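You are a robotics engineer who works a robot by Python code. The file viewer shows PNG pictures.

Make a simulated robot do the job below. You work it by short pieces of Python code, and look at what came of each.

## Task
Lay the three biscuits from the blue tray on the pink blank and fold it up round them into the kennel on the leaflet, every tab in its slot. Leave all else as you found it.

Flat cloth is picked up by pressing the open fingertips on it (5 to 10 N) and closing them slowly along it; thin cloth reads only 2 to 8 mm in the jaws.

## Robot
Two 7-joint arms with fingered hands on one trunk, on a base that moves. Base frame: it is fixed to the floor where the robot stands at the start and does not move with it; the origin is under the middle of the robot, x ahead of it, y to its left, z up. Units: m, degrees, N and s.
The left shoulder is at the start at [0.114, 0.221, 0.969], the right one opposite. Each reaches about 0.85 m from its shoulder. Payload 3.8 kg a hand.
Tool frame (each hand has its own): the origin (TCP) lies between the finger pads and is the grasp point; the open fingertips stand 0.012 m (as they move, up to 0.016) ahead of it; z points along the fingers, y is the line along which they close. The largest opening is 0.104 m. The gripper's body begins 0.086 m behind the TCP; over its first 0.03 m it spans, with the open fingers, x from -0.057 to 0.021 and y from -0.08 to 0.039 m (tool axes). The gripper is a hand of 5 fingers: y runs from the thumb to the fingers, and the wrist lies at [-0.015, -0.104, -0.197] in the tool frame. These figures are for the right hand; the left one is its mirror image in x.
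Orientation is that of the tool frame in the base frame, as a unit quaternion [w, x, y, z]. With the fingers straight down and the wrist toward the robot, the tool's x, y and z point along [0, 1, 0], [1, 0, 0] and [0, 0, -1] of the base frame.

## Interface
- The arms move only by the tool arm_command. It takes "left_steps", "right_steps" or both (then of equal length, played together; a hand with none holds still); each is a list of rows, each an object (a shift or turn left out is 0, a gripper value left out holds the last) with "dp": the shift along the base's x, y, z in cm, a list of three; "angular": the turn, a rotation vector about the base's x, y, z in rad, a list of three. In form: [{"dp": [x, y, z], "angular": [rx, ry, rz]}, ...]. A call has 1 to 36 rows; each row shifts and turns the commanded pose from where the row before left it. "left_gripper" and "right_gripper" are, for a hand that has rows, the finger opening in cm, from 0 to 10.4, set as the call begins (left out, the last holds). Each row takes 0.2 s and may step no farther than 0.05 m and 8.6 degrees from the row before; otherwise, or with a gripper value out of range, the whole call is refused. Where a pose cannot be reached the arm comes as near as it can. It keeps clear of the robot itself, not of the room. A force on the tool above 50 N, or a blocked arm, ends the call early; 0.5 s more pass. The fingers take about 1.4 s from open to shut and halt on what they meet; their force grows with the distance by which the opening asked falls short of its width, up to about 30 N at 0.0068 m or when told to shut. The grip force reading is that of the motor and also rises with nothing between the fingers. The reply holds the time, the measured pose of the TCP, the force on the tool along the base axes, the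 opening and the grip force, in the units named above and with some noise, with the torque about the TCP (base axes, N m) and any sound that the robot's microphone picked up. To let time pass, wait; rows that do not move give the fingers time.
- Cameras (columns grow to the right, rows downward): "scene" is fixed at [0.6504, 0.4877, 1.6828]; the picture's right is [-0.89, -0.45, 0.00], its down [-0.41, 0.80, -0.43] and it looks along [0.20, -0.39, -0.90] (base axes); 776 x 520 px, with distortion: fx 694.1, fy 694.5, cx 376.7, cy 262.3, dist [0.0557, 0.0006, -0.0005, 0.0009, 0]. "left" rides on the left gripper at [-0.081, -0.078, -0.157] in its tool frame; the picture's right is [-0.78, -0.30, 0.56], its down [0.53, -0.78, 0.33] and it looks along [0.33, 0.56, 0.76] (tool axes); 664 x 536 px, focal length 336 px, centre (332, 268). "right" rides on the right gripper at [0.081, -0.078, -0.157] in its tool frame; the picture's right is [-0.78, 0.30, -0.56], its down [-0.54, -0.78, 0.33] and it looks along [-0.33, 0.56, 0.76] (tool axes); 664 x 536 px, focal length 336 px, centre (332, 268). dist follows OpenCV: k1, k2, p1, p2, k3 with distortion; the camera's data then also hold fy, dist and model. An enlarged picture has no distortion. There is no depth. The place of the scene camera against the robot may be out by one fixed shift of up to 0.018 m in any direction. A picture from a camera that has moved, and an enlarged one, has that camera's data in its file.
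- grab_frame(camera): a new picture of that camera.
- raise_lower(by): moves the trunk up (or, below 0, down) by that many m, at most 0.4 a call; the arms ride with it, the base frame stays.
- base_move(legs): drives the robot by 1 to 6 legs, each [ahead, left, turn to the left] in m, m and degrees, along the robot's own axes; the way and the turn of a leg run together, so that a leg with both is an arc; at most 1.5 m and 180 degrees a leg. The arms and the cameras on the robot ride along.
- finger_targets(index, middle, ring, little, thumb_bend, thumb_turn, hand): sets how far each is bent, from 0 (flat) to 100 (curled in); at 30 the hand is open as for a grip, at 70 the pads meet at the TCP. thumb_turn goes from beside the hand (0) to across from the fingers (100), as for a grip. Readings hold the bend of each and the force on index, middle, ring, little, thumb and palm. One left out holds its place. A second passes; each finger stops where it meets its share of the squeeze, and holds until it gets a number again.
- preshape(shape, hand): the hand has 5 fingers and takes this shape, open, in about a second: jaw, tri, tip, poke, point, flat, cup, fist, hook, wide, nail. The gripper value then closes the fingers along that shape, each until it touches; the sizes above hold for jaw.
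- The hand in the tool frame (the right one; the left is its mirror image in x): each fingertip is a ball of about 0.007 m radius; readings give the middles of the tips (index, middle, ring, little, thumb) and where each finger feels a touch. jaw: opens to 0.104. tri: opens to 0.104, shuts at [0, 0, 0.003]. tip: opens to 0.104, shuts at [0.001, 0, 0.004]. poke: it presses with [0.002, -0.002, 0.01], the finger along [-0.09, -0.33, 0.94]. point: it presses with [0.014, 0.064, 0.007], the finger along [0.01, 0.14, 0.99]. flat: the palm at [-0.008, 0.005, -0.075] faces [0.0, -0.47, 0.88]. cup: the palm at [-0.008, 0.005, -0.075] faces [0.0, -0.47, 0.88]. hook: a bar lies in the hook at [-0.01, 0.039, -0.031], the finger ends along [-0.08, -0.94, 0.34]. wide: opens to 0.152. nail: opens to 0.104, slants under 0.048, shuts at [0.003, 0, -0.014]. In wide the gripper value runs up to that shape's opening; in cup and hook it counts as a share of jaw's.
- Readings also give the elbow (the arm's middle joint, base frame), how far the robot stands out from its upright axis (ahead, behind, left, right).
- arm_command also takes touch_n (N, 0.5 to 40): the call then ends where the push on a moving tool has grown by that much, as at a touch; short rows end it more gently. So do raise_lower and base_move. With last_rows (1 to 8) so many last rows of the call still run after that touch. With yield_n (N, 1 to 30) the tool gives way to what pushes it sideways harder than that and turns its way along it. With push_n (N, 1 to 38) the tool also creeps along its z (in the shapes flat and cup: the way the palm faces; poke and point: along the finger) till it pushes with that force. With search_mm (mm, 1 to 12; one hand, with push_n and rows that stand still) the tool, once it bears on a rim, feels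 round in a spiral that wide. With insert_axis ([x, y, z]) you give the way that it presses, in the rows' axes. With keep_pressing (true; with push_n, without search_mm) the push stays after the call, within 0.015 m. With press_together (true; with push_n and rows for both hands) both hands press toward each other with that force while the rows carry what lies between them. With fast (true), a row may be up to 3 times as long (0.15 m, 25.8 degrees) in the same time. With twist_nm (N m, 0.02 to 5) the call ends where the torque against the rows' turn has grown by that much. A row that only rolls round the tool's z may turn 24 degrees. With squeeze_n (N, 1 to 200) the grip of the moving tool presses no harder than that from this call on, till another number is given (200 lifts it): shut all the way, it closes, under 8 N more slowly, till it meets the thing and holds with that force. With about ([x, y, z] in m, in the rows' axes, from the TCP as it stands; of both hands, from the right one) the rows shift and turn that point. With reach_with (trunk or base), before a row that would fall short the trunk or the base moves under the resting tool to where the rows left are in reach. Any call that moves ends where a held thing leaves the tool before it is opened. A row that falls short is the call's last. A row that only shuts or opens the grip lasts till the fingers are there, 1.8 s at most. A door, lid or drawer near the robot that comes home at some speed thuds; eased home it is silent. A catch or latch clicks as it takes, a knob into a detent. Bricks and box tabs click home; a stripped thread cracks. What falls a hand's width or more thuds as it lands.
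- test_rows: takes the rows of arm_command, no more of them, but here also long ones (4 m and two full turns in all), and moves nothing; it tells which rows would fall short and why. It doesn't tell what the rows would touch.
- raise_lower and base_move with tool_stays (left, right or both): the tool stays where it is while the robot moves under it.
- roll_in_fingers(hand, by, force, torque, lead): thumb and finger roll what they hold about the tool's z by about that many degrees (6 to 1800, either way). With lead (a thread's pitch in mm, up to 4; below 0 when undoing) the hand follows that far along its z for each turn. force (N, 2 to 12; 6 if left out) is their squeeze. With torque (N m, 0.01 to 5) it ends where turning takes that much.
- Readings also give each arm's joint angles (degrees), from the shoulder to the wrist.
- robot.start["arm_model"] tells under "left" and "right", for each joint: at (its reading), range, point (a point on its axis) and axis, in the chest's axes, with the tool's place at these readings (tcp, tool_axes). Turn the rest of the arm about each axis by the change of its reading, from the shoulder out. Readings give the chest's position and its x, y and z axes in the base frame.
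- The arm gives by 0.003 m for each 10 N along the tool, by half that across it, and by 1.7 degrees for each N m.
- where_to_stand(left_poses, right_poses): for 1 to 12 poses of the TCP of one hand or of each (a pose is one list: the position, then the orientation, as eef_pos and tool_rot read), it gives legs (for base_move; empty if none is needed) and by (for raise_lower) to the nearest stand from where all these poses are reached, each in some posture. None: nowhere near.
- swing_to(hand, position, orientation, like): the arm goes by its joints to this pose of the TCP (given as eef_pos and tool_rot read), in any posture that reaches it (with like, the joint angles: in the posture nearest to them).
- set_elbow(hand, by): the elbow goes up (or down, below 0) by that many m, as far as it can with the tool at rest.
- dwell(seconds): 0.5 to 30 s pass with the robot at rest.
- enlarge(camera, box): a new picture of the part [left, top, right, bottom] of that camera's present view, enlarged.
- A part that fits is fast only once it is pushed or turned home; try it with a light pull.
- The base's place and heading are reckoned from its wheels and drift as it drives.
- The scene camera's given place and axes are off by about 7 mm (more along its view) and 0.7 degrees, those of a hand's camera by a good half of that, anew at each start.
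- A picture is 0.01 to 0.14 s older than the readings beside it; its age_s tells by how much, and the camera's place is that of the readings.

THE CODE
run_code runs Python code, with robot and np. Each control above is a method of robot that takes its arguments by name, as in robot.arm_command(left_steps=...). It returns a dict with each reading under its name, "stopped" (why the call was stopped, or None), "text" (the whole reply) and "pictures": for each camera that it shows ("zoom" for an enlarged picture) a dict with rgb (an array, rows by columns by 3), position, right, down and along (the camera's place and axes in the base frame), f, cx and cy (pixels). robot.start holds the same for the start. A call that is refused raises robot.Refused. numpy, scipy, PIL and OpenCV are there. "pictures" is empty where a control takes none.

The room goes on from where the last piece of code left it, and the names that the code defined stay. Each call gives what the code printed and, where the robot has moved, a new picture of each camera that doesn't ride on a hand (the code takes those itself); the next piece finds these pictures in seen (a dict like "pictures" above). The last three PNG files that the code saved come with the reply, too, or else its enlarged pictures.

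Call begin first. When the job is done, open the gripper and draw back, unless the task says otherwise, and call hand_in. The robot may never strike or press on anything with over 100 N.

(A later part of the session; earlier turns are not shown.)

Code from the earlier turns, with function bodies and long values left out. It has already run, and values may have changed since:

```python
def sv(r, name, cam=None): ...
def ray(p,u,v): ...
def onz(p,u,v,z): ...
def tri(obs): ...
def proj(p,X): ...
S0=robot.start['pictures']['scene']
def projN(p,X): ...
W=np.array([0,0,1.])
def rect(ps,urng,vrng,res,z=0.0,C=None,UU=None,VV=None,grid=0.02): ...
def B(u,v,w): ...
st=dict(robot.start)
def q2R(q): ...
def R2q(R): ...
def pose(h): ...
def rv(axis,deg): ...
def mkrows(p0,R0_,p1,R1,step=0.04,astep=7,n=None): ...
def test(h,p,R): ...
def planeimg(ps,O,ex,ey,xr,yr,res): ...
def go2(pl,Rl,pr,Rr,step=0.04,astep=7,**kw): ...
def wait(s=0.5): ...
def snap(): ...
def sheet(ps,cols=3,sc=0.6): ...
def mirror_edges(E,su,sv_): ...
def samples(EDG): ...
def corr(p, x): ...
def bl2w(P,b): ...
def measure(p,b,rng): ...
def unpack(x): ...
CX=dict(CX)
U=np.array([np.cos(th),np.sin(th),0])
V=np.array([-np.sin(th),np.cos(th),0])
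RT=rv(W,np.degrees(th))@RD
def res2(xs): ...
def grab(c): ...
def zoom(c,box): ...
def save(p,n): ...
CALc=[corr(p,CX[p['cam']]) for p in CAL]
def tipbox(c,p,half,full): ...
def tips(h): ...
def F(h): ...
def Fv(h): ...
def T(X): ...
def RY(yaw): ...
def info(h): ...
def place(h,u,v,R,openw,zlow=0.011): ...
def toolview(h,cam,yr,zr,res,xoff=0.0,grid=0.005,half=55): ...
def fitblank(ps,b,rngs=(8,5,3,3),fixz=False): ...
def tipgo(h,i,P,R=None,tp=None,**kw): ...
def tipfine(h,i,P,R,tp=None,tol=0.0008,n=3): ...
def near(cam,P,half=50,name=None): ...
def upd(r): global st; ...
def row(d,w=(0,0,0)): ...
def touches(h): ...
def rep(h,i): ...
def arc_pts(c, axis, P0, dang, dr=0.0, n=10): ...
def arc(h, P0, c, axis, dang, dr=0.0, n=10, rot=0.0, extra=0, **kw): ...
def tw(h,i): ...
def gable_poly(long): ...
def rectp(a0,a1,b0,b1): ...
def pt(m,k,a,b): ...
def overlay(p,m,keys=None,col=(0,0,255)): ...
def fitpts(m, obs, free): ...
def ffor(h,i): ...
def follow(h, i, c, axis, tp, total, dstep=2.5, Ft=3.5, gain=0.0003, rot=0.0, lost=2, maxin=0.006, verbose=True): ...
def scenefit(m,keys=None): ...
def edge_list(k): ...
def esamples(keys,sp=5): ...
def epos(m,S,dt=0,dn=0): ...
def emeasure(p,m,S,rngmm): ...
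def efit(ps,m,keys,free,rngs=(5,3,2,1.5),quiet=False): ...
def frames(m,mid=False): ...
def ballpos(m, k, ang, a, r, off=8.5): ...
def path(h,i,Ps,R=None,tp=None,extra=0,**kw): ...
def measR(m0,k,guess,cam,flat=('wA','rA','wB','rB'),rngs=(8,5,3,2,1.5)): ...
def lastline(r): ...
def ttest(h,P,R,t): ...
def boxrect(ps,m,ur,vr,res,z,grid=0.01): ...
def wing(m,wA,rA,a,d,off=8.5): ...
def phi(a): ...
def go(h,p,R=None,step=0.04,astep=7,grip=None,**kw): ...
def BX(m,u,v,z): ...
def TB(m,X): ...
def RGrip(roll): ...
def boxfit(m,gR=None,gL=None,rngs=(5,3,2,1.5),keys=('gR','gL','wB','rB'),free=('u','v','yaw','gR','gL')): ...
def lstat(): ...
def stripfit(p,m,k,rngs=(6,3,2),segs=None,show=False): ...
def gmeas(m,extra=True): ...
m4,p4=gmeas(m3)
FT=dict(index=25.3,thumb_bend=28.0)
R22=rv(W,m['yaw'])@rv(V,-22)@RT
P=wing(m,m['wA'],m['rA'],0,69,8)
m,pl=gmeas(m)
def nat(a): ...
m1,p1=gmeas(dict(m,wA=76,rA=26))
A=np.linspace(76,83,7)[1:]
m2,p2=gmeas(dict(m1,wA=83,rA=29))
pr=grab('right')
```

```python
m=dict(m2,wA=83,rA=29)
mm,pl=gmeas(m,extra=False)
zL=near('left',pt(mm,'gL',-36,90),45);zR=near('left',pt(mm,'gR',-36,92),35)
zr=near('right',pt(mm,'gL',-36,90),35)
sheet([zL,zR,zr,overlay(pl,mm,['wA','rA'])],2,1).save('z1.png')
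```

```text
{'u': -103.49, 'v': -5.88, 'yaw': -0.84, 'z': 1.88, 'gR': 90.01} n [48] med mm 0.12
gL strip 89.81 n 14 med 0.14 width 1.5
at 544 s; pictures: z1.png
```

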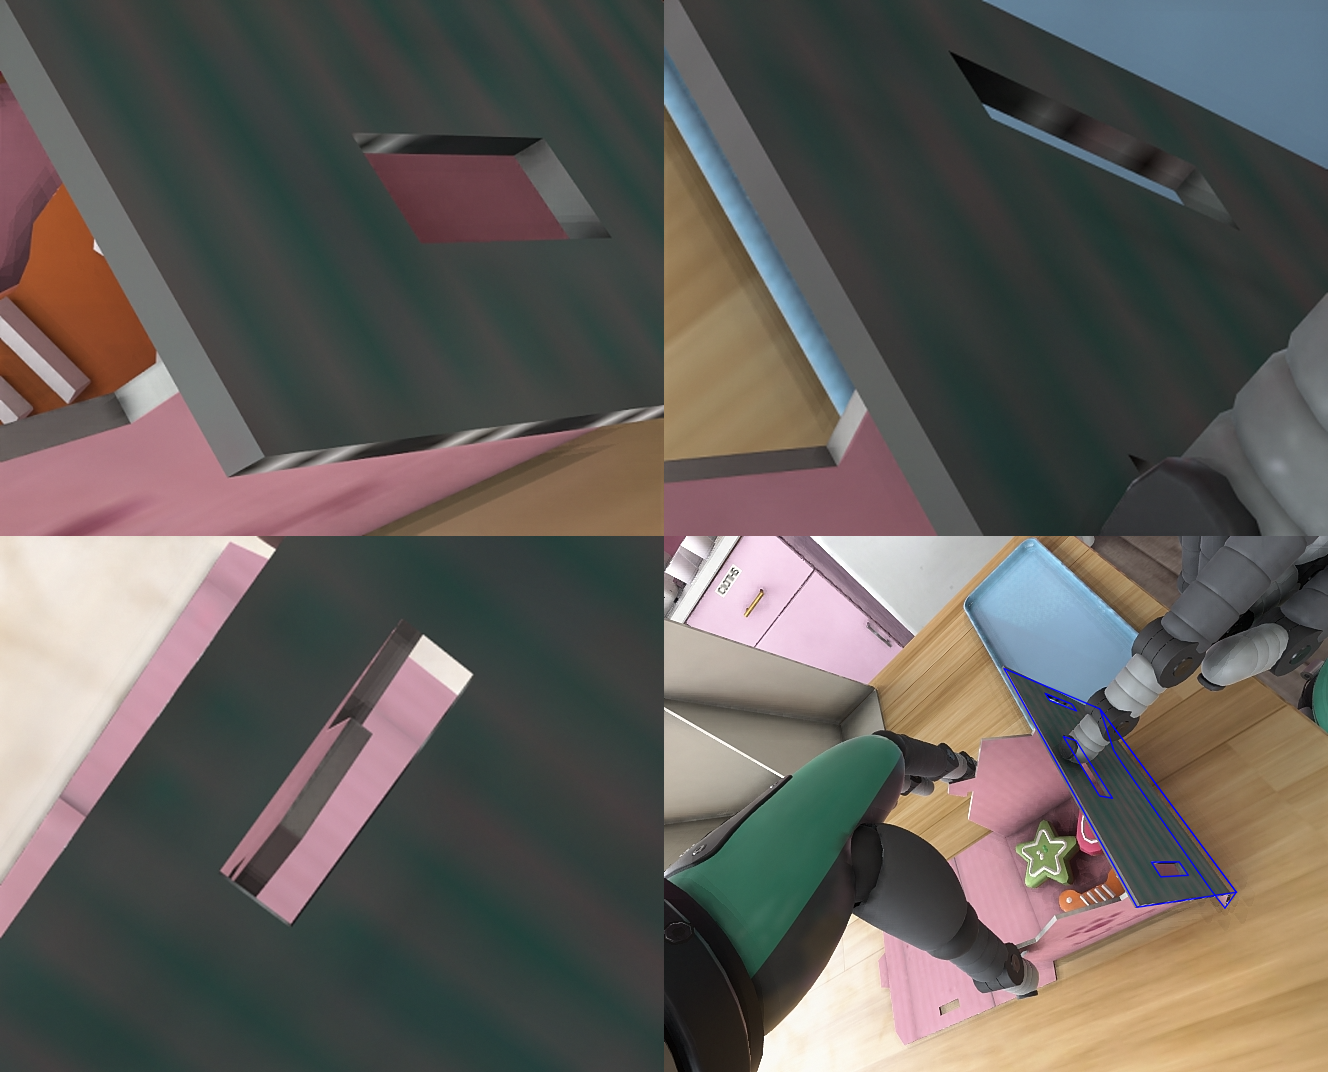

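```python
m=dict(mm,z=1.9)
def wstep(a,f,d,n=3):
    P=wing(m,a,f,0,d,8);P0=tips('right')[0]
    r=path('right',0,[P0+(P-P0)*(k+1)/n for k in range(n)],R22,extra=1)
    print((a,f,d),'tip',TB(m,tips('right')[0]).round(1),'f',ffor('right',0),'F',Fv('right').round(1),'L',st['left_finger forces'][0],st['left_finger forces'][4]);return r
for a,f,d in((84.5,30.5,66.5),(85.5,32.5,66),(86,35,65.5),(86,37.5,65)):
    wstep(a,f,d)
    if ffor('right',0)>1.6: break
mm,pl=gmeas(dict(m,wA=a,rA=f),extra=False)
zL=near('left',pt(mm,'gL',-36,90),45);zR=near('left',pt(mm,'gR',-36,92),35)
zr=near('right',pt(mm,'gL',-36,90),35)
sheet([zL,zR,zr,overlay(pl,mm,['wA','rA'])],2,1).save('z1.png')
```

```text
(84.5, 30.5, 66.5) tip [-39.1   0.7 119.2] f 0.3 F [0.1 0.2 0.3] L 0.1 0.2
(85.5, 32.5, 66) tip [-36.2  -2.2 118.4] f 0.3 F [-0.2 -0.2  0.4] L 0.2 0.1
(86, 35, 65.5) tip [-30.1   3.7 120.4] f 0.3 F [ 0.5 -0.9 -0.4] L 0.1 0.6
(86, 37.5, 65) tip [-29.3  -0.1 115.6] f 0.3 F [-0.   0.4  0. ] L 0.3 0.1
{'u': -99.86, 'v': -10.16, 'yaw': -0.22, 'z': 0.88, 'gR': 90.75} n [46] med mm 0.14
gL strip 88.86 n 10 med 0.04 width 1.3
at 548 s; pictures: scene, z1.png
```

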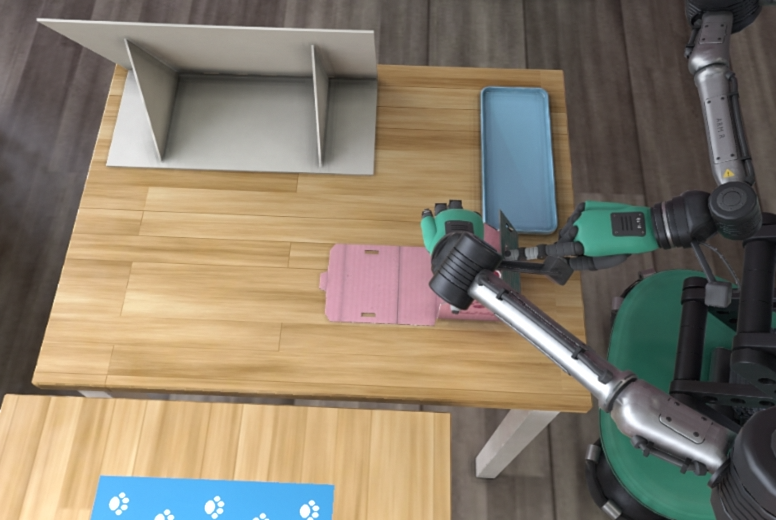

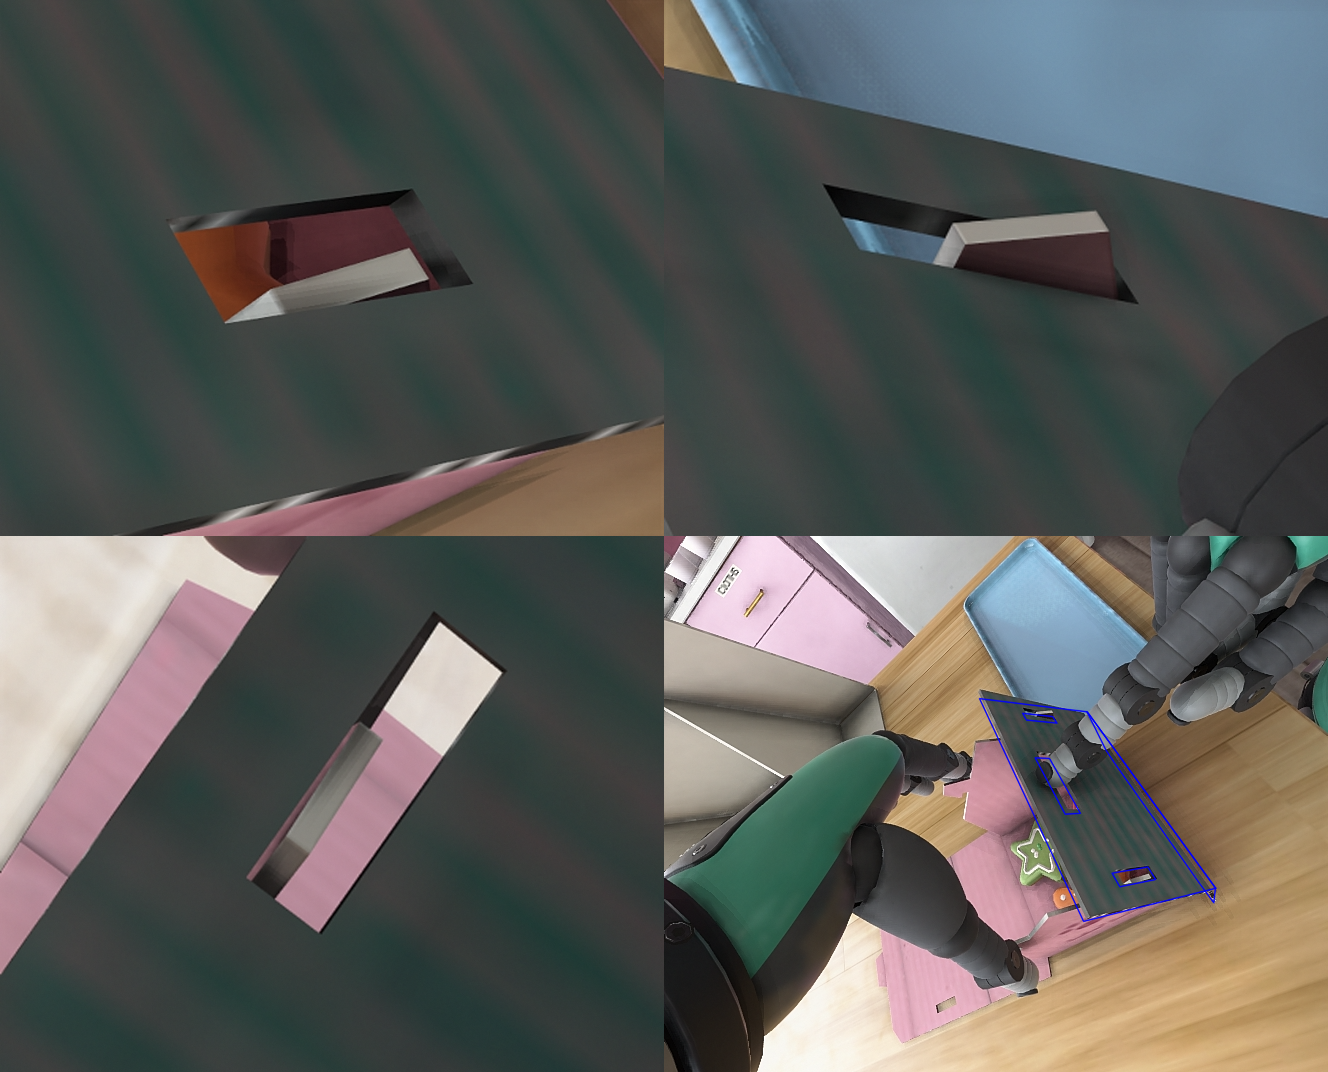

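```python
FT['thumb_bend']=29.0
upd(robot.finger_targets(hand='left',thumb_bend=29.0));wait(0.5)
zr0=near('right',pt(mm,'gL',-36,90),35)
eu=frames(mm)['base'][1];ev=frames(mm)['base'][2]
def rstep(du,dz,n=2,dv=0):
    d=(eu*du+W*dz+ev*dv)/1000/n
    r=upd(robot.arm_command(right_steps=[row(d)]*n+[{}]))
    print('tip',TB(m,tips('right')[0]).round(1),'f',ffor('right',0),'F',Fv('right').round(1),'L',st['left_finger forces'][0],st['left_finger forces'][4]);return r
for k in range(3):
    rstep(1.5,-1.1)
    if ffor('right',0)>1.8: break
mm,pl=gmeas(dict(mm,wA=86,rA=40),extra=False)
zL=near('left',pt(mm,'gL',-36,90),45);zR=near('left',pt(mm,'gR',-36,92),35)
zr=near('right',pt(mm,'gL',-36,90),35)
sheet([zL,zR,zr,overlay(pl,mm,['wA','rA'])],2,1).save('z1.png')
```

```text
tip [-26.2   1.4 120.9] f 0.1 F [-1.  -1.   0.5] L 0.1 0.1
tip [-25.6   0.7 119.7] f 0.8 F [-0.  -0.8  0.3] L 0.2 0.0
tip [-23.9   0.2 118.8] f 0.9 F [-0.9 -0.3  1.3] L 0.1 0.0
{'u': -97.48, 'v': -9.26, 'yaw': -1.7, 'z': 1.02, 'gR': 90.64} n [47] med mm 0.11
gL strip 88.42 n 11 med 0.11 width 1.4
at 552 s; pictures: scene, z1.png
```

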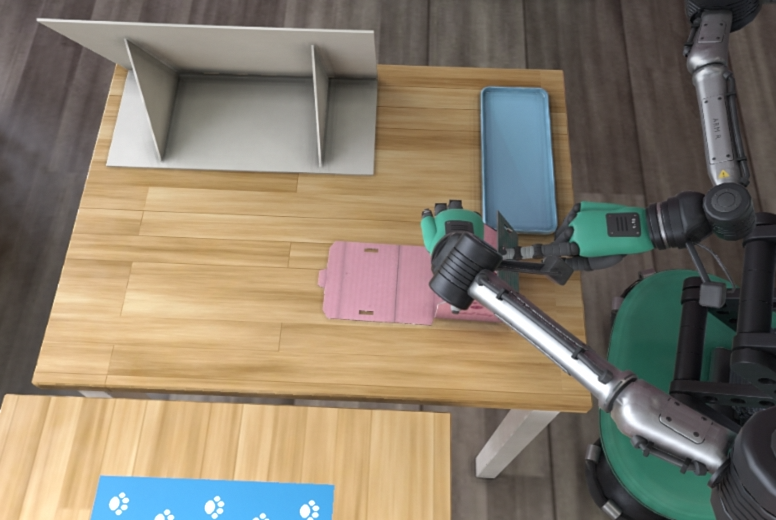

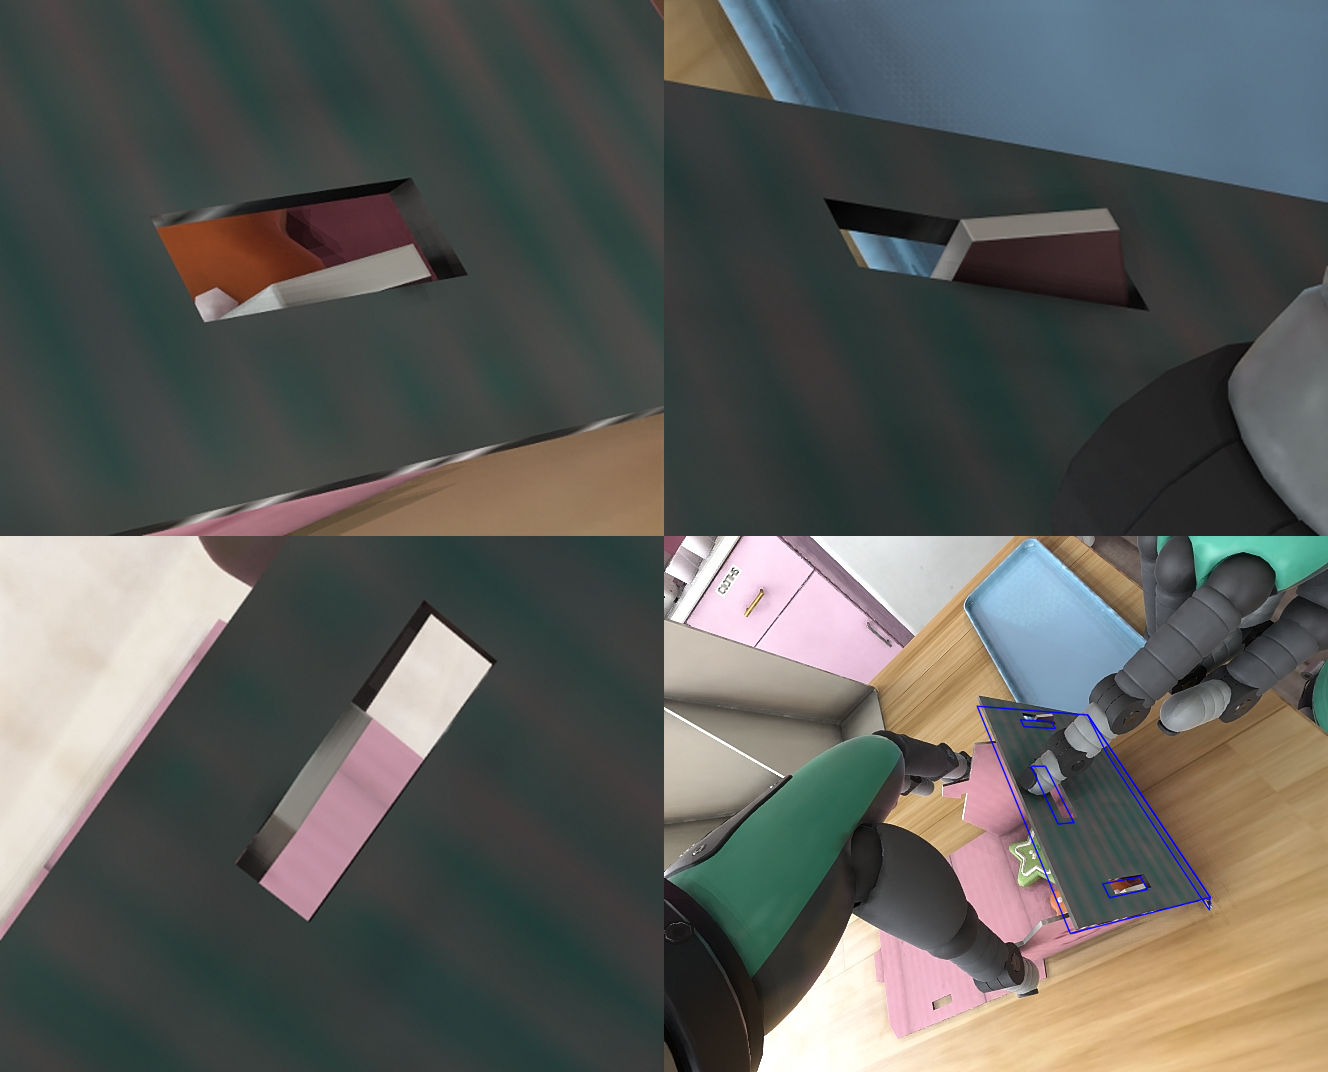

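```python
m=dict(mm,z=1.9)
for k in range(6):
    r=rstep(0.6,-1.5)
    if ffor('right',0)>3.0: break
print(lastline(r))
mm,pl=gmeas(dict(mm,wA=85,rA=43),extra=False)
zL=near('left',pt(mm,'gL',-36,90),45);zR=near('left',pt(mm,'gR',-36,92),35)
zr=near('right',pt(mm,'gL',-36,90),35)
sheet([zL,zR,zr,overlay(pl,mm,['wA','rA'])],2,1).save('z1.png')
```

```text
tip [-27.5   3.8 118.1] f 1.0 F [-0.1  0.6  0.5] L 0.2 0.0
tip [-28.9   3.3 114.4] f 1.1 F [-1.3  1.5  1.1] L 0.2 0.0
tip [-27.7   3.  113.6] f 0.7 F [-0.8 -0.3  1. ] L 0.2 0.0
tip [-26.2   2.4 112.9] f 1.1 F [-1.2  0.   0.9] L 0.3 0.0
tip [-25.2   2.8 112.1] f 1.3 F [-0.4  0.8  1. ] L 0.3 0.0
tip [-24.4   3.4 111. ] f 1.2 F [-1.  -0.1  1.1] L 0.3 0.0
chest axes: [[0.958, 0.1796, -0.2236], [-0.1843, 0.9829, 0.0], [0.2197, 0.0412, 0.9747]]
{'u': -97.44, 'v': -9.36, 'yaw': -1.73, 'z': 1.12, 'gR': 91.15} n [46] med mm 0.12
gL strip 88.39 n 9 med 0.03 width 1.3
at 556 s; pictures: scene, z1.png
```

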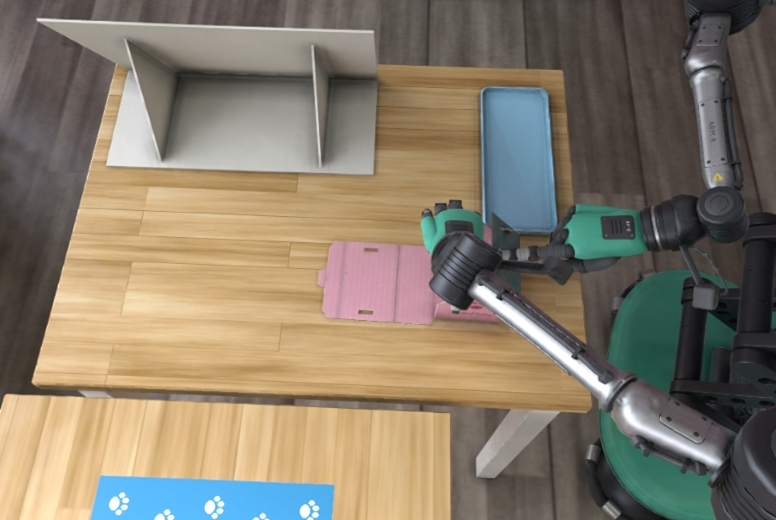

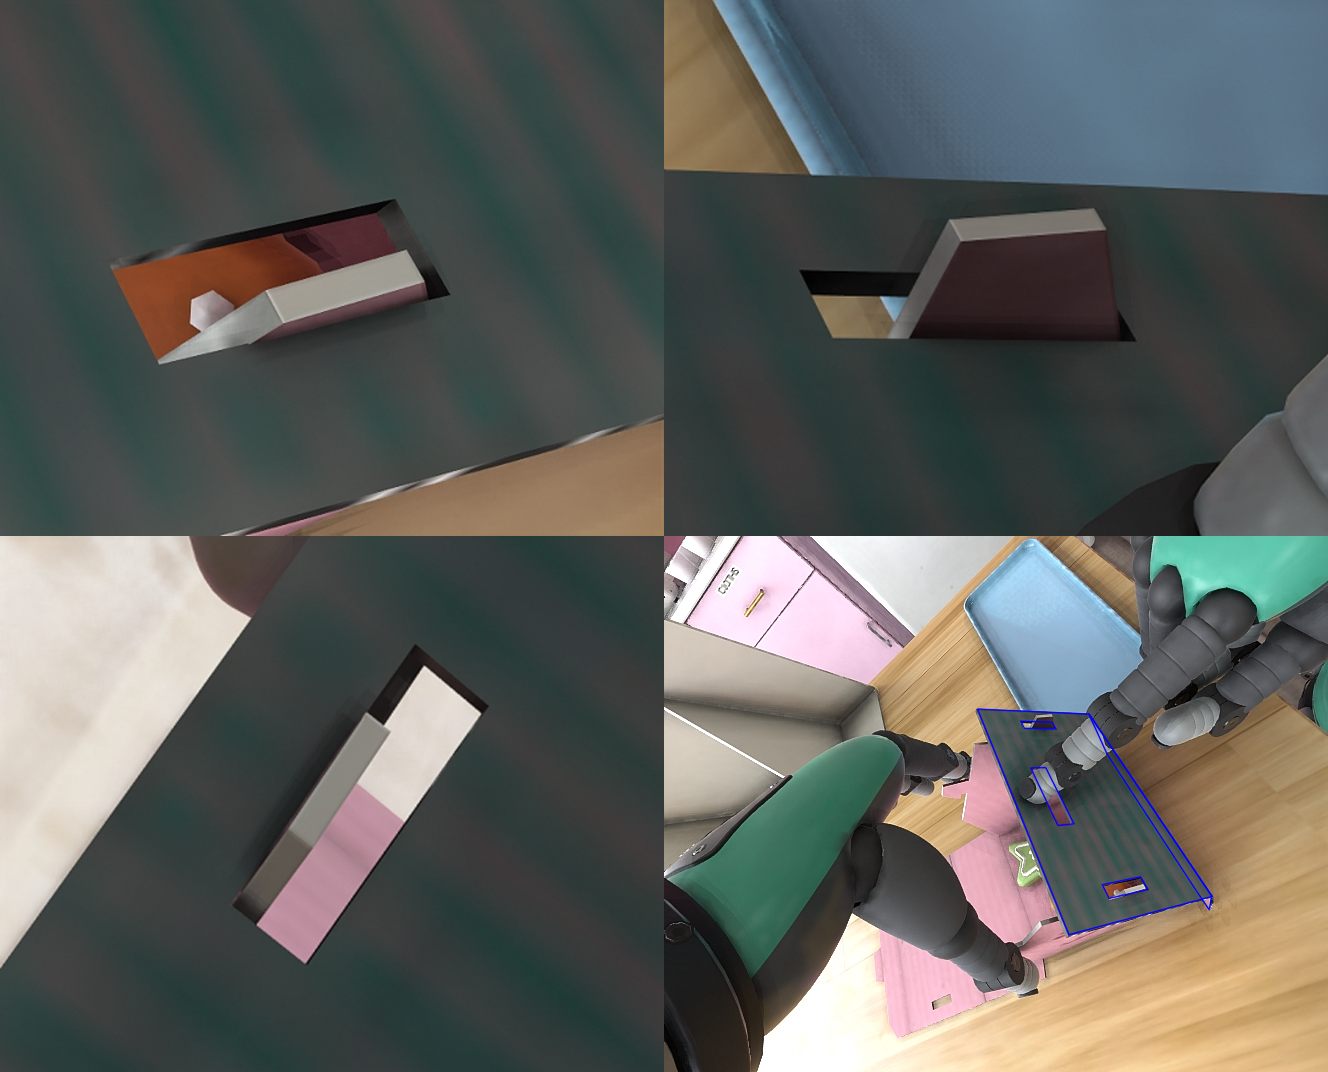

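```python
m=dict(mm,z=1.9)
for k in range(6):
    r=rstep(1.0,-1.1)
    if ffor('right',0)>3.0: break
print([k for k in r if k not in st or 'sound' in k], lastline(r))
def look4(mm,a,f):
    mm,pl=gmeas(dict(mm,wA=a,rA=f),extra=False)
    zL=near('left',pt(mm,'gL',-36,86),45);zR=near('left',pt(mm,'gR',-36,86),35)
    zr=near('right',pt(mm,'gL',-36,86),35)
    sheet([zL,zR,zr,overlay(pl,mm,['wA','rA'])],2,1).save('z1.png');return mm
mm=look4(mm,86,47)
```

```text
tip [-24.5   3.3 109.6] f 1.1 F [-1.2 -0.3  1.1] L 0.3 0.0
tip [-22.6   3.1 108.7] f 1.0 F [-1.2 -0.3  1.1] L 0.3 0.0
tip [-21.4   3.5 105.6] f 1.0 F [-1.  -0.2  0.8] L 0.3 0.0
tip [-21.1   1.5 103.4] f 1.0 F [-0.3 -0.1  1.1] L 0.2 0.1
tip [-19.5   1.5 102.5] f 0.7 F [-0.6 -0.5  0.9] L 0.3 0.1
tip [-19.2   1.3 102.7] f 1.6 F [-1.1  0.4  1.7] L 0.3 0.0
[] chest axes: [[0.958, 0.1796, -0.2235], [-0.1843, 0.9829, 0.0], [0.2196, 0.0412, 0.9747]]
{'u': -97.34, 'v': -9.37, 'yaw': -1.74, 'z': 1.16, 'gR': 91.12} n [45] med mm 0.09
gL strip 88.29 n 9 med 0.03 width 1.4
at 561 s; pictures: scene, z1.png
```

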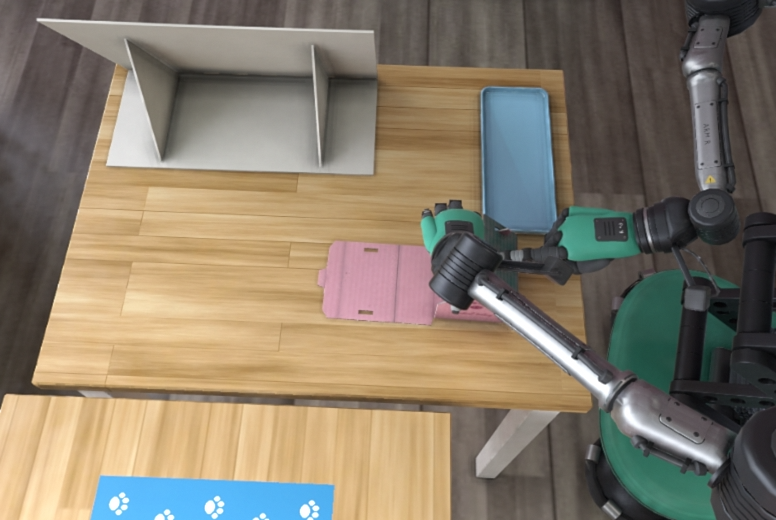

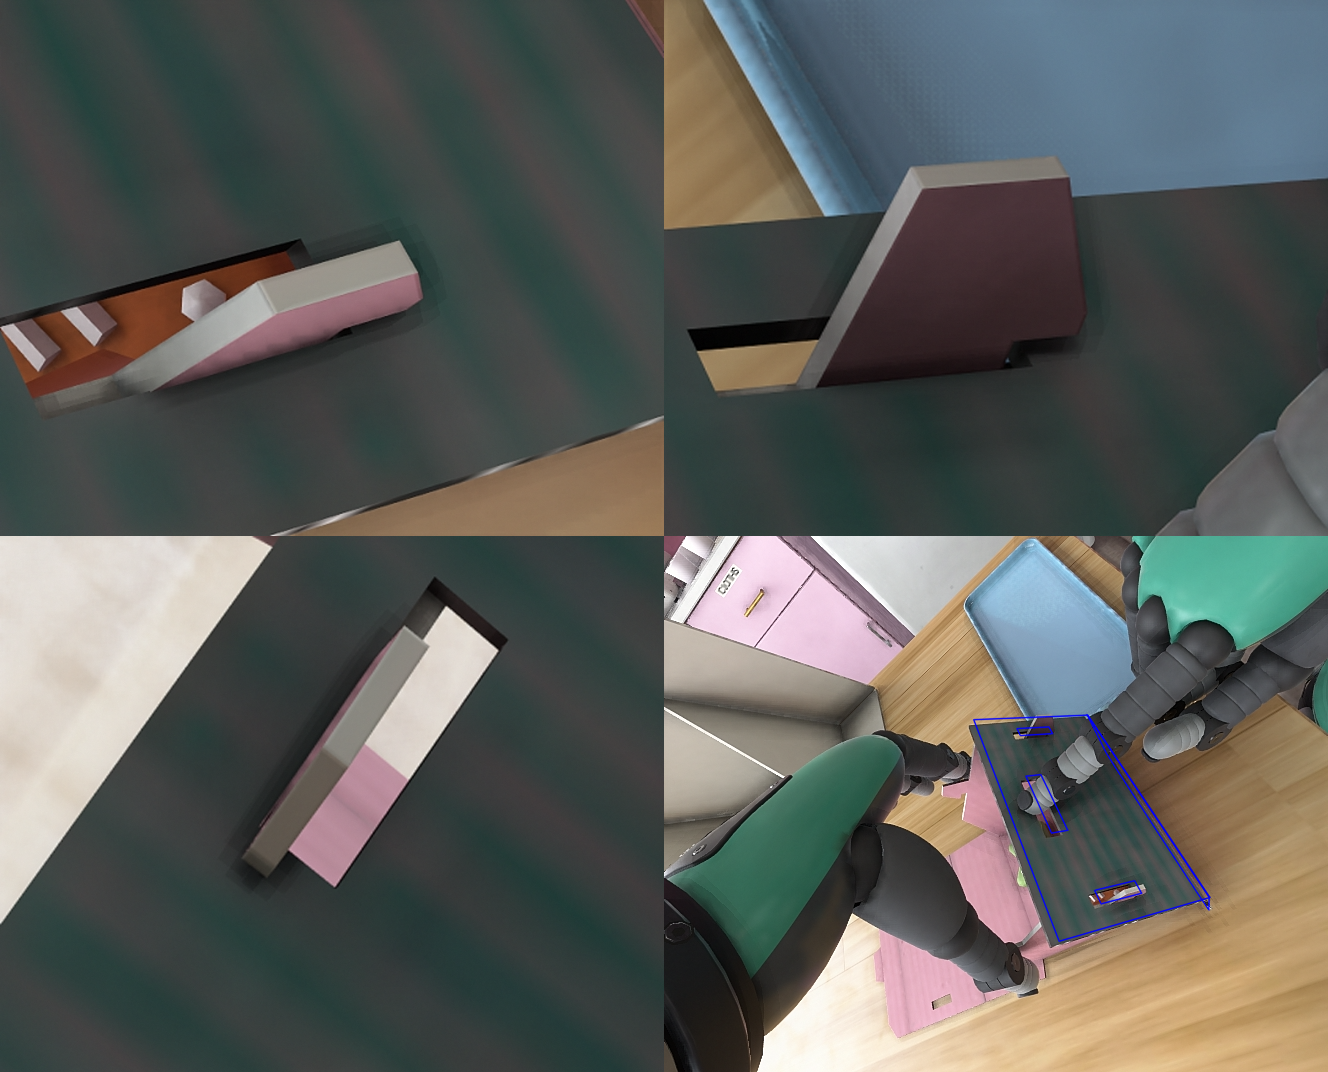

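```python
r=rstep(0.8,-0.3);print([l for l in r['text'].split('\n') if not l.startswith(('left_','right_','chest','robot','stands','trunk','time'))])
for k in range(3): rstep(-0.8,1.5)
rstep(-6,8,n=4)
mm=look4(mm,90,44)
```

```text
tip [-19.4   1.9 102.2] f 1.7 F [-0.   0.4  2.3] L 0.0 0.0
["right joints allow a turn about the tool's z of: [50.0, -90.0]"]
tip [-18.8   1.  102.3] f 0.5 F [-0.6  0.9  0.7] L 0.0 0.0
tip [-20.2   1.2 104.7] f 0.1 F [-1.   1.1  0.1] L 0.1 0.1
tip [-21.    1.  105.8] f 0.2 F [0.8 0.4 0. ] L 0.1 0.0
tip [-28.7   2.2 114.8] f 0.0 F [-0.1  0.5 -0.1] L 0.1 0.0
{'u': -96.83, 'v': -9.4, 'yaw': -1.86, 'z': 1.02, 'gR': 90.74} n [45] med mm 0.11
gL strip 88.30 n 8 med 0.05 width 1.4
at 566 s; pictures: scene, z1.png
```

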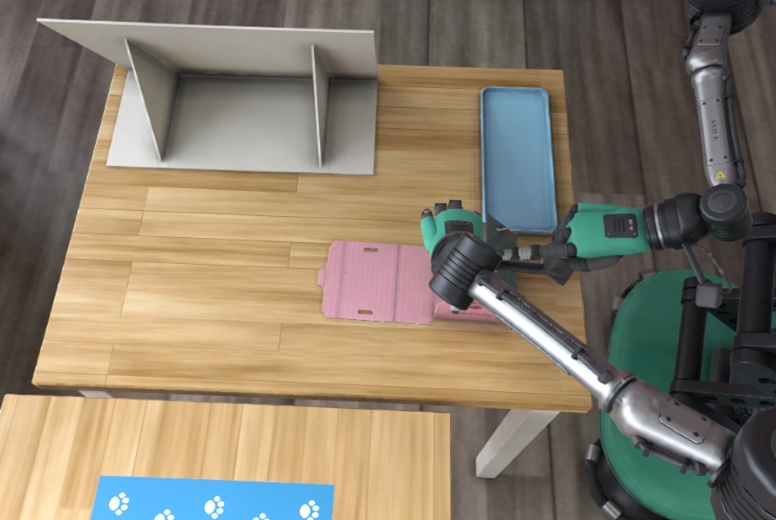

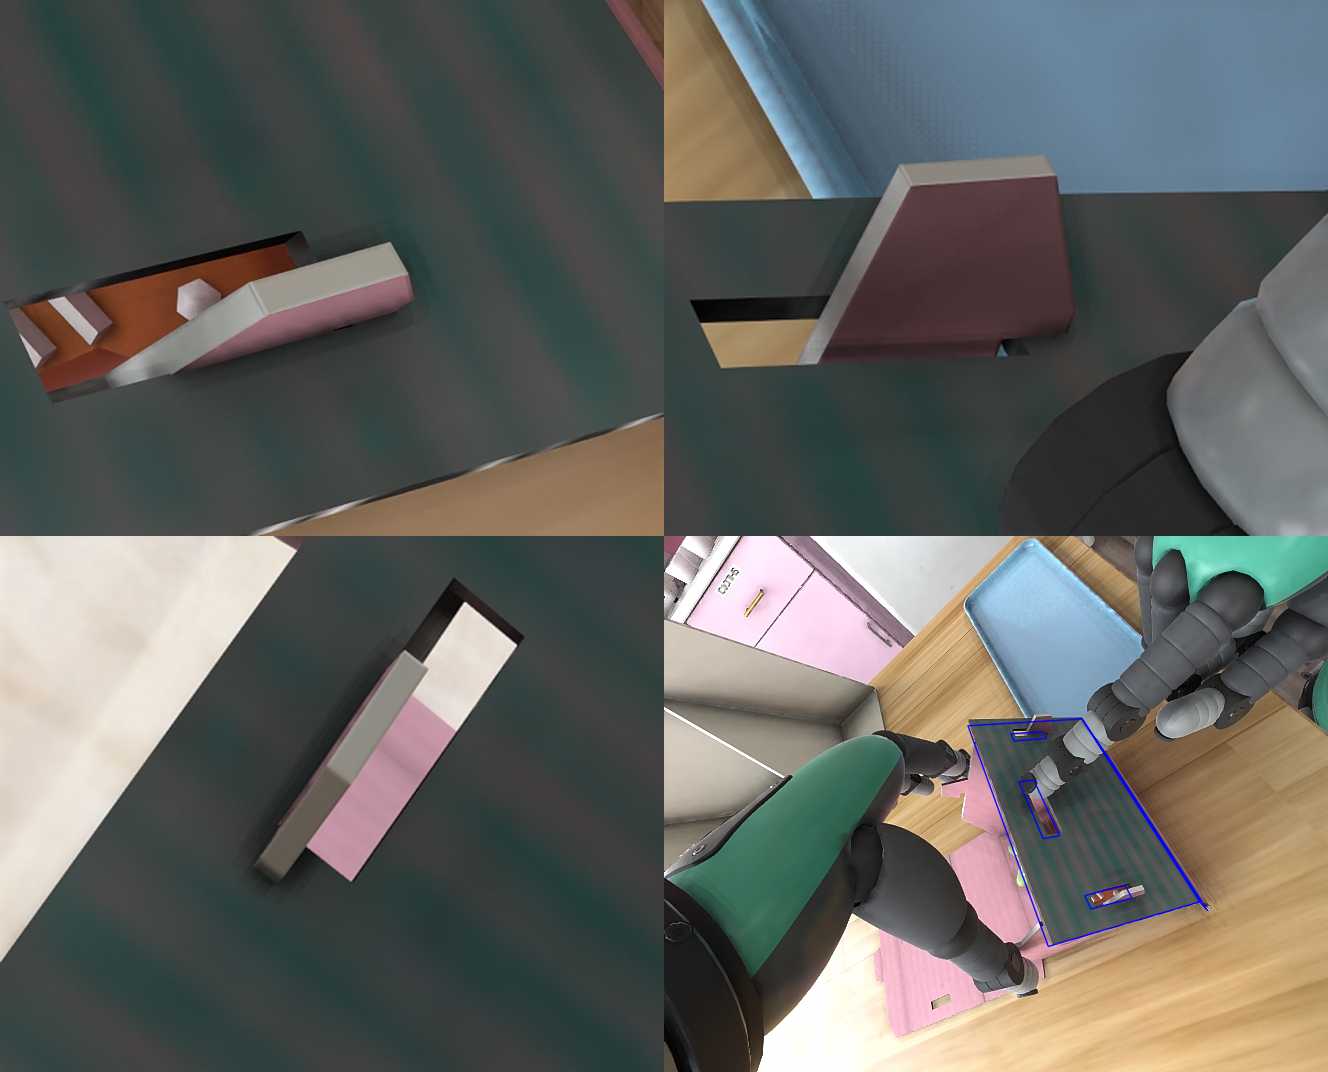

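```python
m=dict(mm,wA=89.0,rA=44.5,z=1.9)
ims=[np.array(rect([CALc[i]],(-0.10,0.22),(0.13,0.40),0.0006,z=0.0,grid=0.02)) for i in (0,2,4,6)]+[np.array(rect([CALc[5]],(-0.10,0.22),(0.13,0.40),0.0006,z=0.0,grid=0.02)),np.array(rect([corr(S0,CX['scene'])],(-0.10,0.22),(0.13,0.40),0.0006,z=0.0,grid=0.02))]
sheet(ims,3,1).save('z1.png')
```

```text
at 566 s; pictures: z1.png
```

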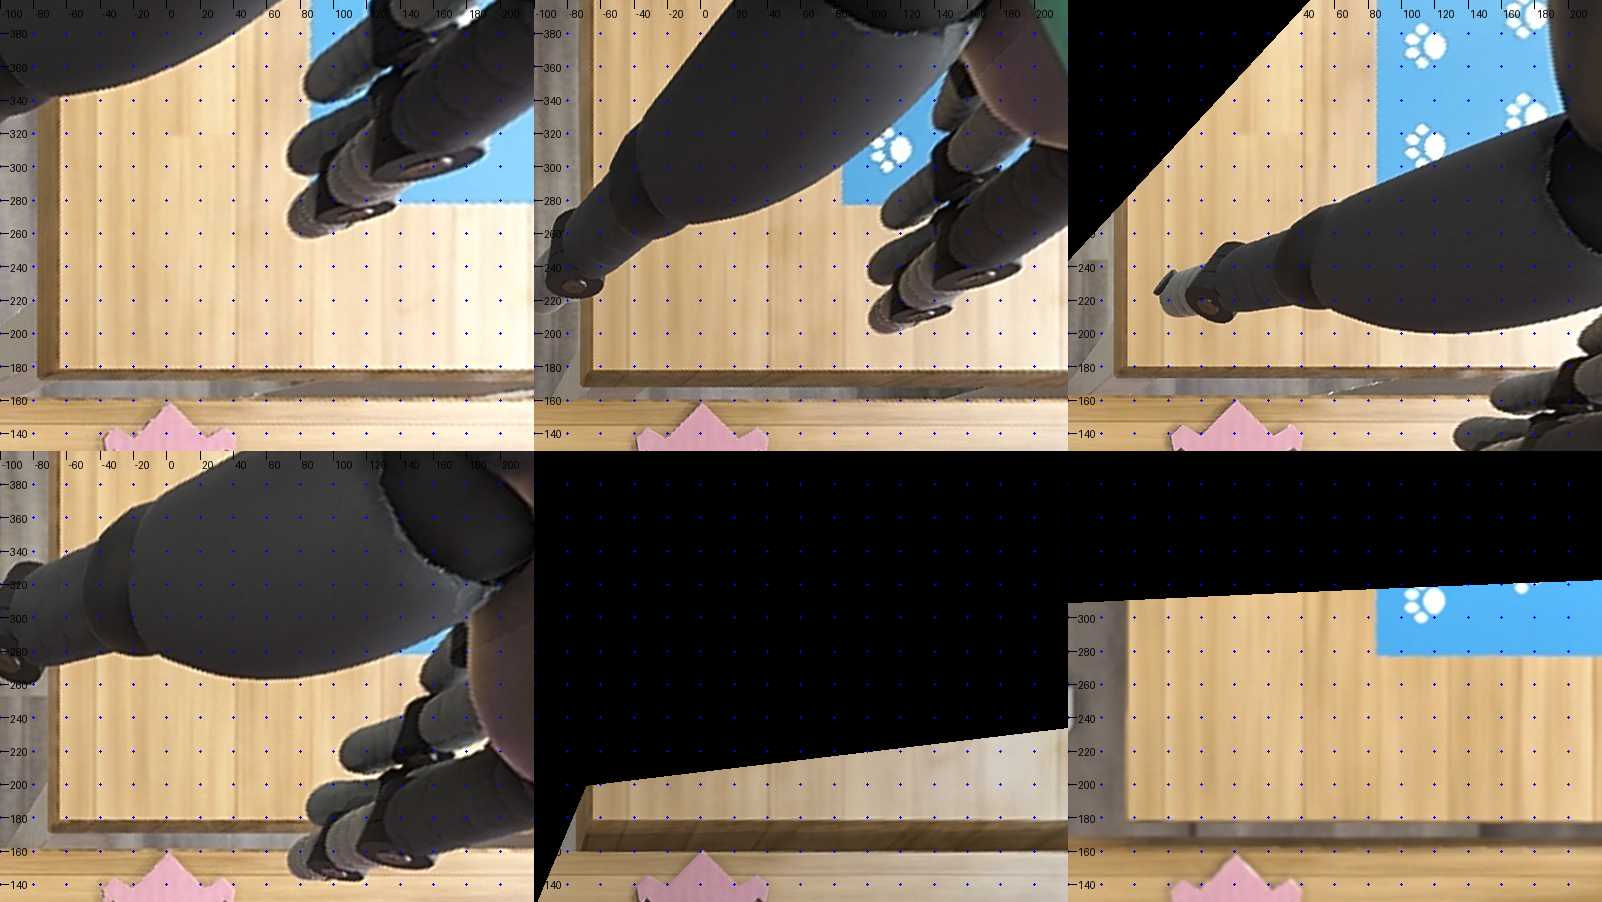

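```python
p,R=pose('right');go('right',p+0.035*W-0.035*U,R,step=0.01)
go('right',B(-0.27,-0.20,0.14),RY(15),step=0.02)
upd(robot.arm_command(left_steps=[{}],squeeze_n=3))
lstat()
upd(robot.finger_targets(hand='left',index=28,middle=27,thumb_bend=33));wait(1);lstat()
upd(robot.finger_targets(hand='left',index=31,middle=31,thumb_bend=37));wait(1.5);lstat()
mm,pl=gmeas(m,extra=False)
sheet([overlay(pl,mm),grab('right')],2,1).save('z1.png')
```

```text
[[17.7, -58.2, 78.7], [35.8, -69.3, 78.4], [28.2, 65.0, 79.5]] [0.0, 0.0, 0.1, 0.1, 0.0, 0.0] tcp [23.8  6.1 79.7] w 0.1092 []
[[18.9, -57.8, 78.7], [36.9, -59.6, 76.0], [26.5, 61.7, 79.1]] [1.1, 0.1, 0.1, 0.1, 0.6, 0.1] tcp [24.9  5.3 80.8] w 0.1047 [[14.9, -46.9, 91.2], None, None, None, [27.0, 50.7, 91.4]]
[[16.9, -56.9, 78.2], [34.4, -51.9, 75.3], [24.9, 62.9, 78.9]] [1.2, 0.0, 0.0, 0.0, 0.3, 0.0] tcp [23.2  5.7 80.2] w 0.1052 [[14.1, -44.2, 89.7], None, None, None, [24.6, 52.5, 90.2]]
{'u': -99.39, 'v': -5.74, 'yaw': -2.21, 'z': 1.49, 'gR': 91.4} n [47] med mm 0.08
gL strip 91.03 n 8 med 0.05 width 1.2
at 575 s; pictures: scene, z1.png
```

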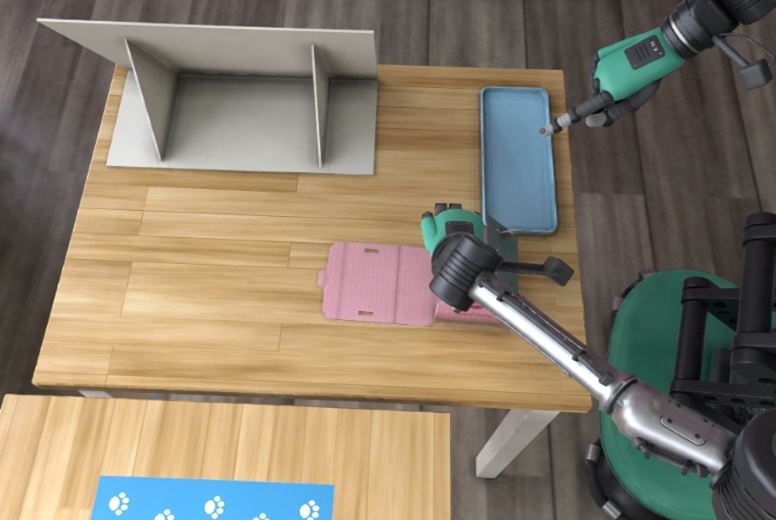

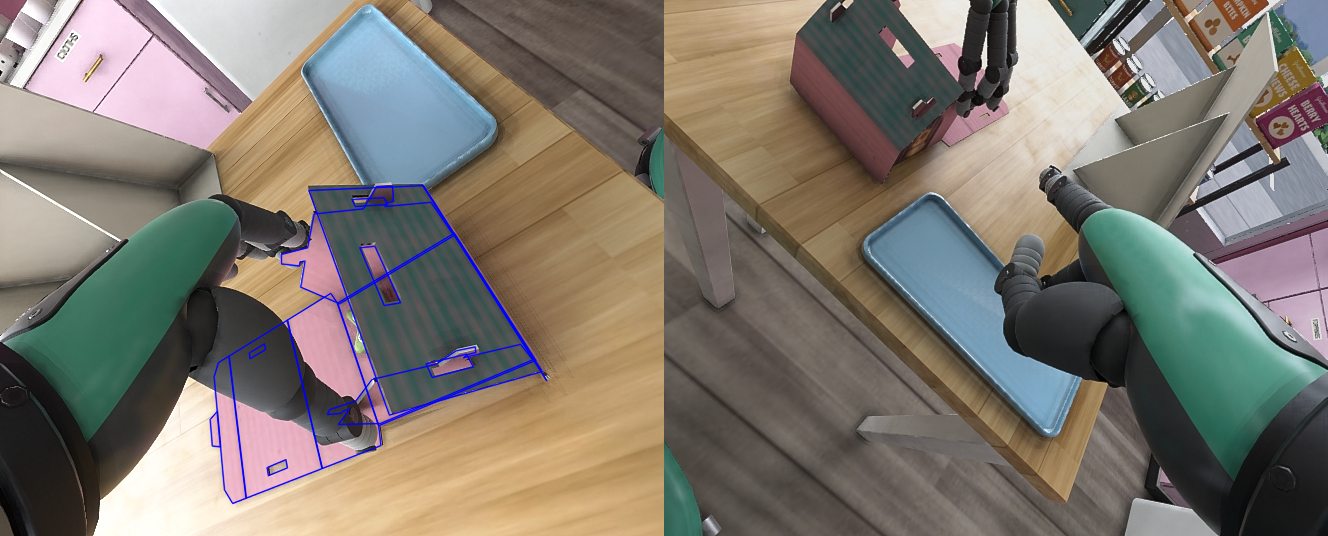

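```python
m=dict(mm,z=1.9)
upd(robot.arm_command(left_steps=[{}],squeeze_n=6))
upd(robot.finger_targets(hand='left',index=34,middle=35,thumb_bend=41));wait(1.5);lstat();print(st['left_bend'],Fv('left'))
mm,pl=gmeas(m,extra=False)
```

```text
[[21.1, -58.6, 78.8], [37.7, -52.9, 75.9], [21.4, 52.8, 78.0]] [5.5, 2.9, 0.1, 0.0, 7.9, 0.1] tcp [26.1  2.4 80.7] w 0.0969 [[19.8, -48.0, 88.9], [36.9, -48.4, 77.9], None, None, [21.8, 49.4, 81.6]]
[28.0, 33.0, 20.0, 40.0, 41.0, 97.0] [0.9153 1.668  2.    ]
{'u': -100.0, 'v': -5.65, 'yaw': -1.12, 'z': 1.62, 'gR': 91.76} n [48] med mm 0.10
gL strip 91.17 n 5 med 0.04 width 1.2
at 578 s; pictures: scene
```

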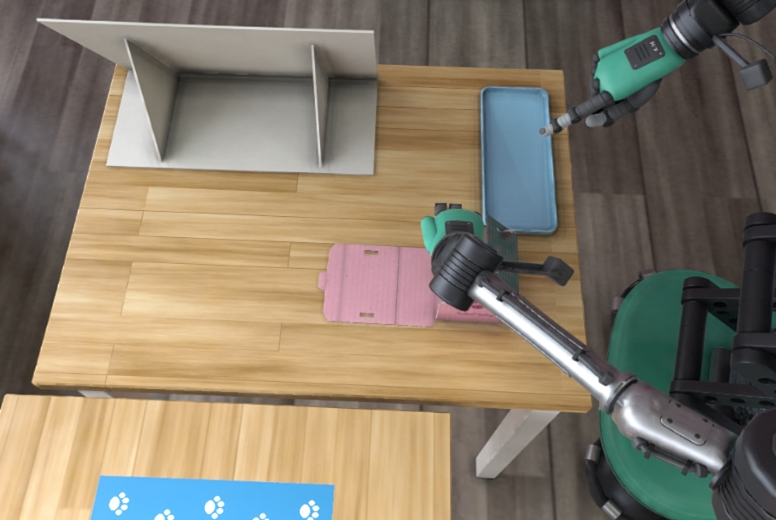

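```python
m=dict(mm,z=1.9)
def carry(h,m,u,v,yaw,dz=0.0,n=20,test_only=False):
    p,R=pose(h);c0=B(m['u']/1000,m['v']/1000,0);c1=B(u/1000,v/1000,dz/1000);rows=[];pp=p;da=yaw-m['yaw']
    for k in range(1,n+1):
        s=k/n;pn=c0+(c1-c0)*s+rv(W,da*s)@(p-c0);rows.append(row(pn-pp,W*np.radians(da)/n));pp=pn
    if test_only: return robot.test_rows(**{h+'_steps':rows})['text'].split('\n')[0]
    r=upd(robot.arm_command(**{h+'_steps':rows+[{}]}));return dict(m,u=u,v=v,yaw=yaw)
print(carry('left',m,-130,12,90,n=30,test_only=True))
m=carry('left',m,-106,8,m['yaw'],dz=1.5,n=6);print(Fv('left'),st['left_finger forces'])
m=carry('left',m,-122,10,42,n=22);print(Fv('left'),st['left_finger forces'],st['left_joint angles'])
pl=grab('left');save(overlay(pl,m),'z1.png')
```

```text
every row is in reach
[ 0.193  -0.9812  1.4   ] [5.8, 3.2, 0.0, 0.0, 6.8, 0.1]
[-0.3941 -0.5871  0.5   ] [4.9, 3.4, 0.0, 0.0, 7.1, 0.1] [-30.4, 139.9, 20.5, 112.6, 95.2, -13.4, 26.8]
at 585 s; pictures: scene, z1.png
```

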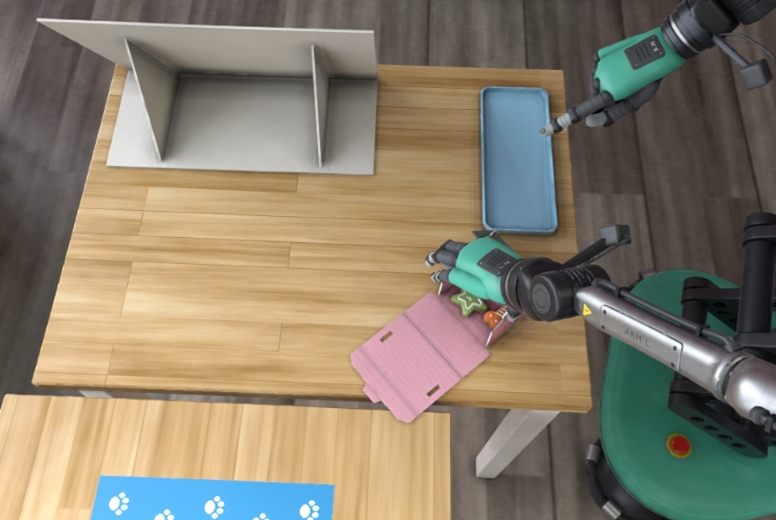

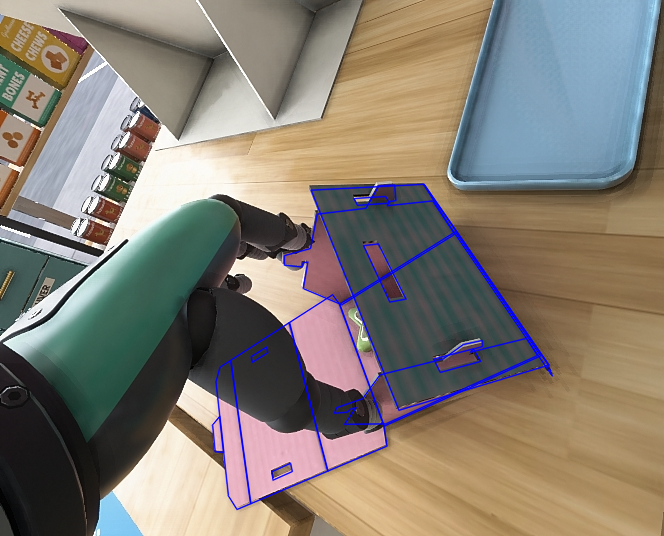

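```python
m=carry('left',m,-134,12,90,n=24);print(Fv('left'),st['left_finger forces'],st['left_joint angles'])
mm,pl=gmeas(m,extra=False)
sheet([overlay(pl,mm),grab('right')],2,1).save('z1.png')
```

```text
[-0.497   0.3507 -0.2   ] [3.6, 3.7, 0.0, 0.0, 5.9, 0.1] [-41.0, 134.7, 39.4, 125.0, 56.3, -59.6, 104.2]
{'u': -132.34, 'v': 9.98, 'yaw': 90.18, 'z': 2.69, 'gR': 89.46} n [33] med mm 0.06
gL strip 91.06 n 6 med 0.04 width 1.3
at 590 s; pictures: scene, z1.png
```

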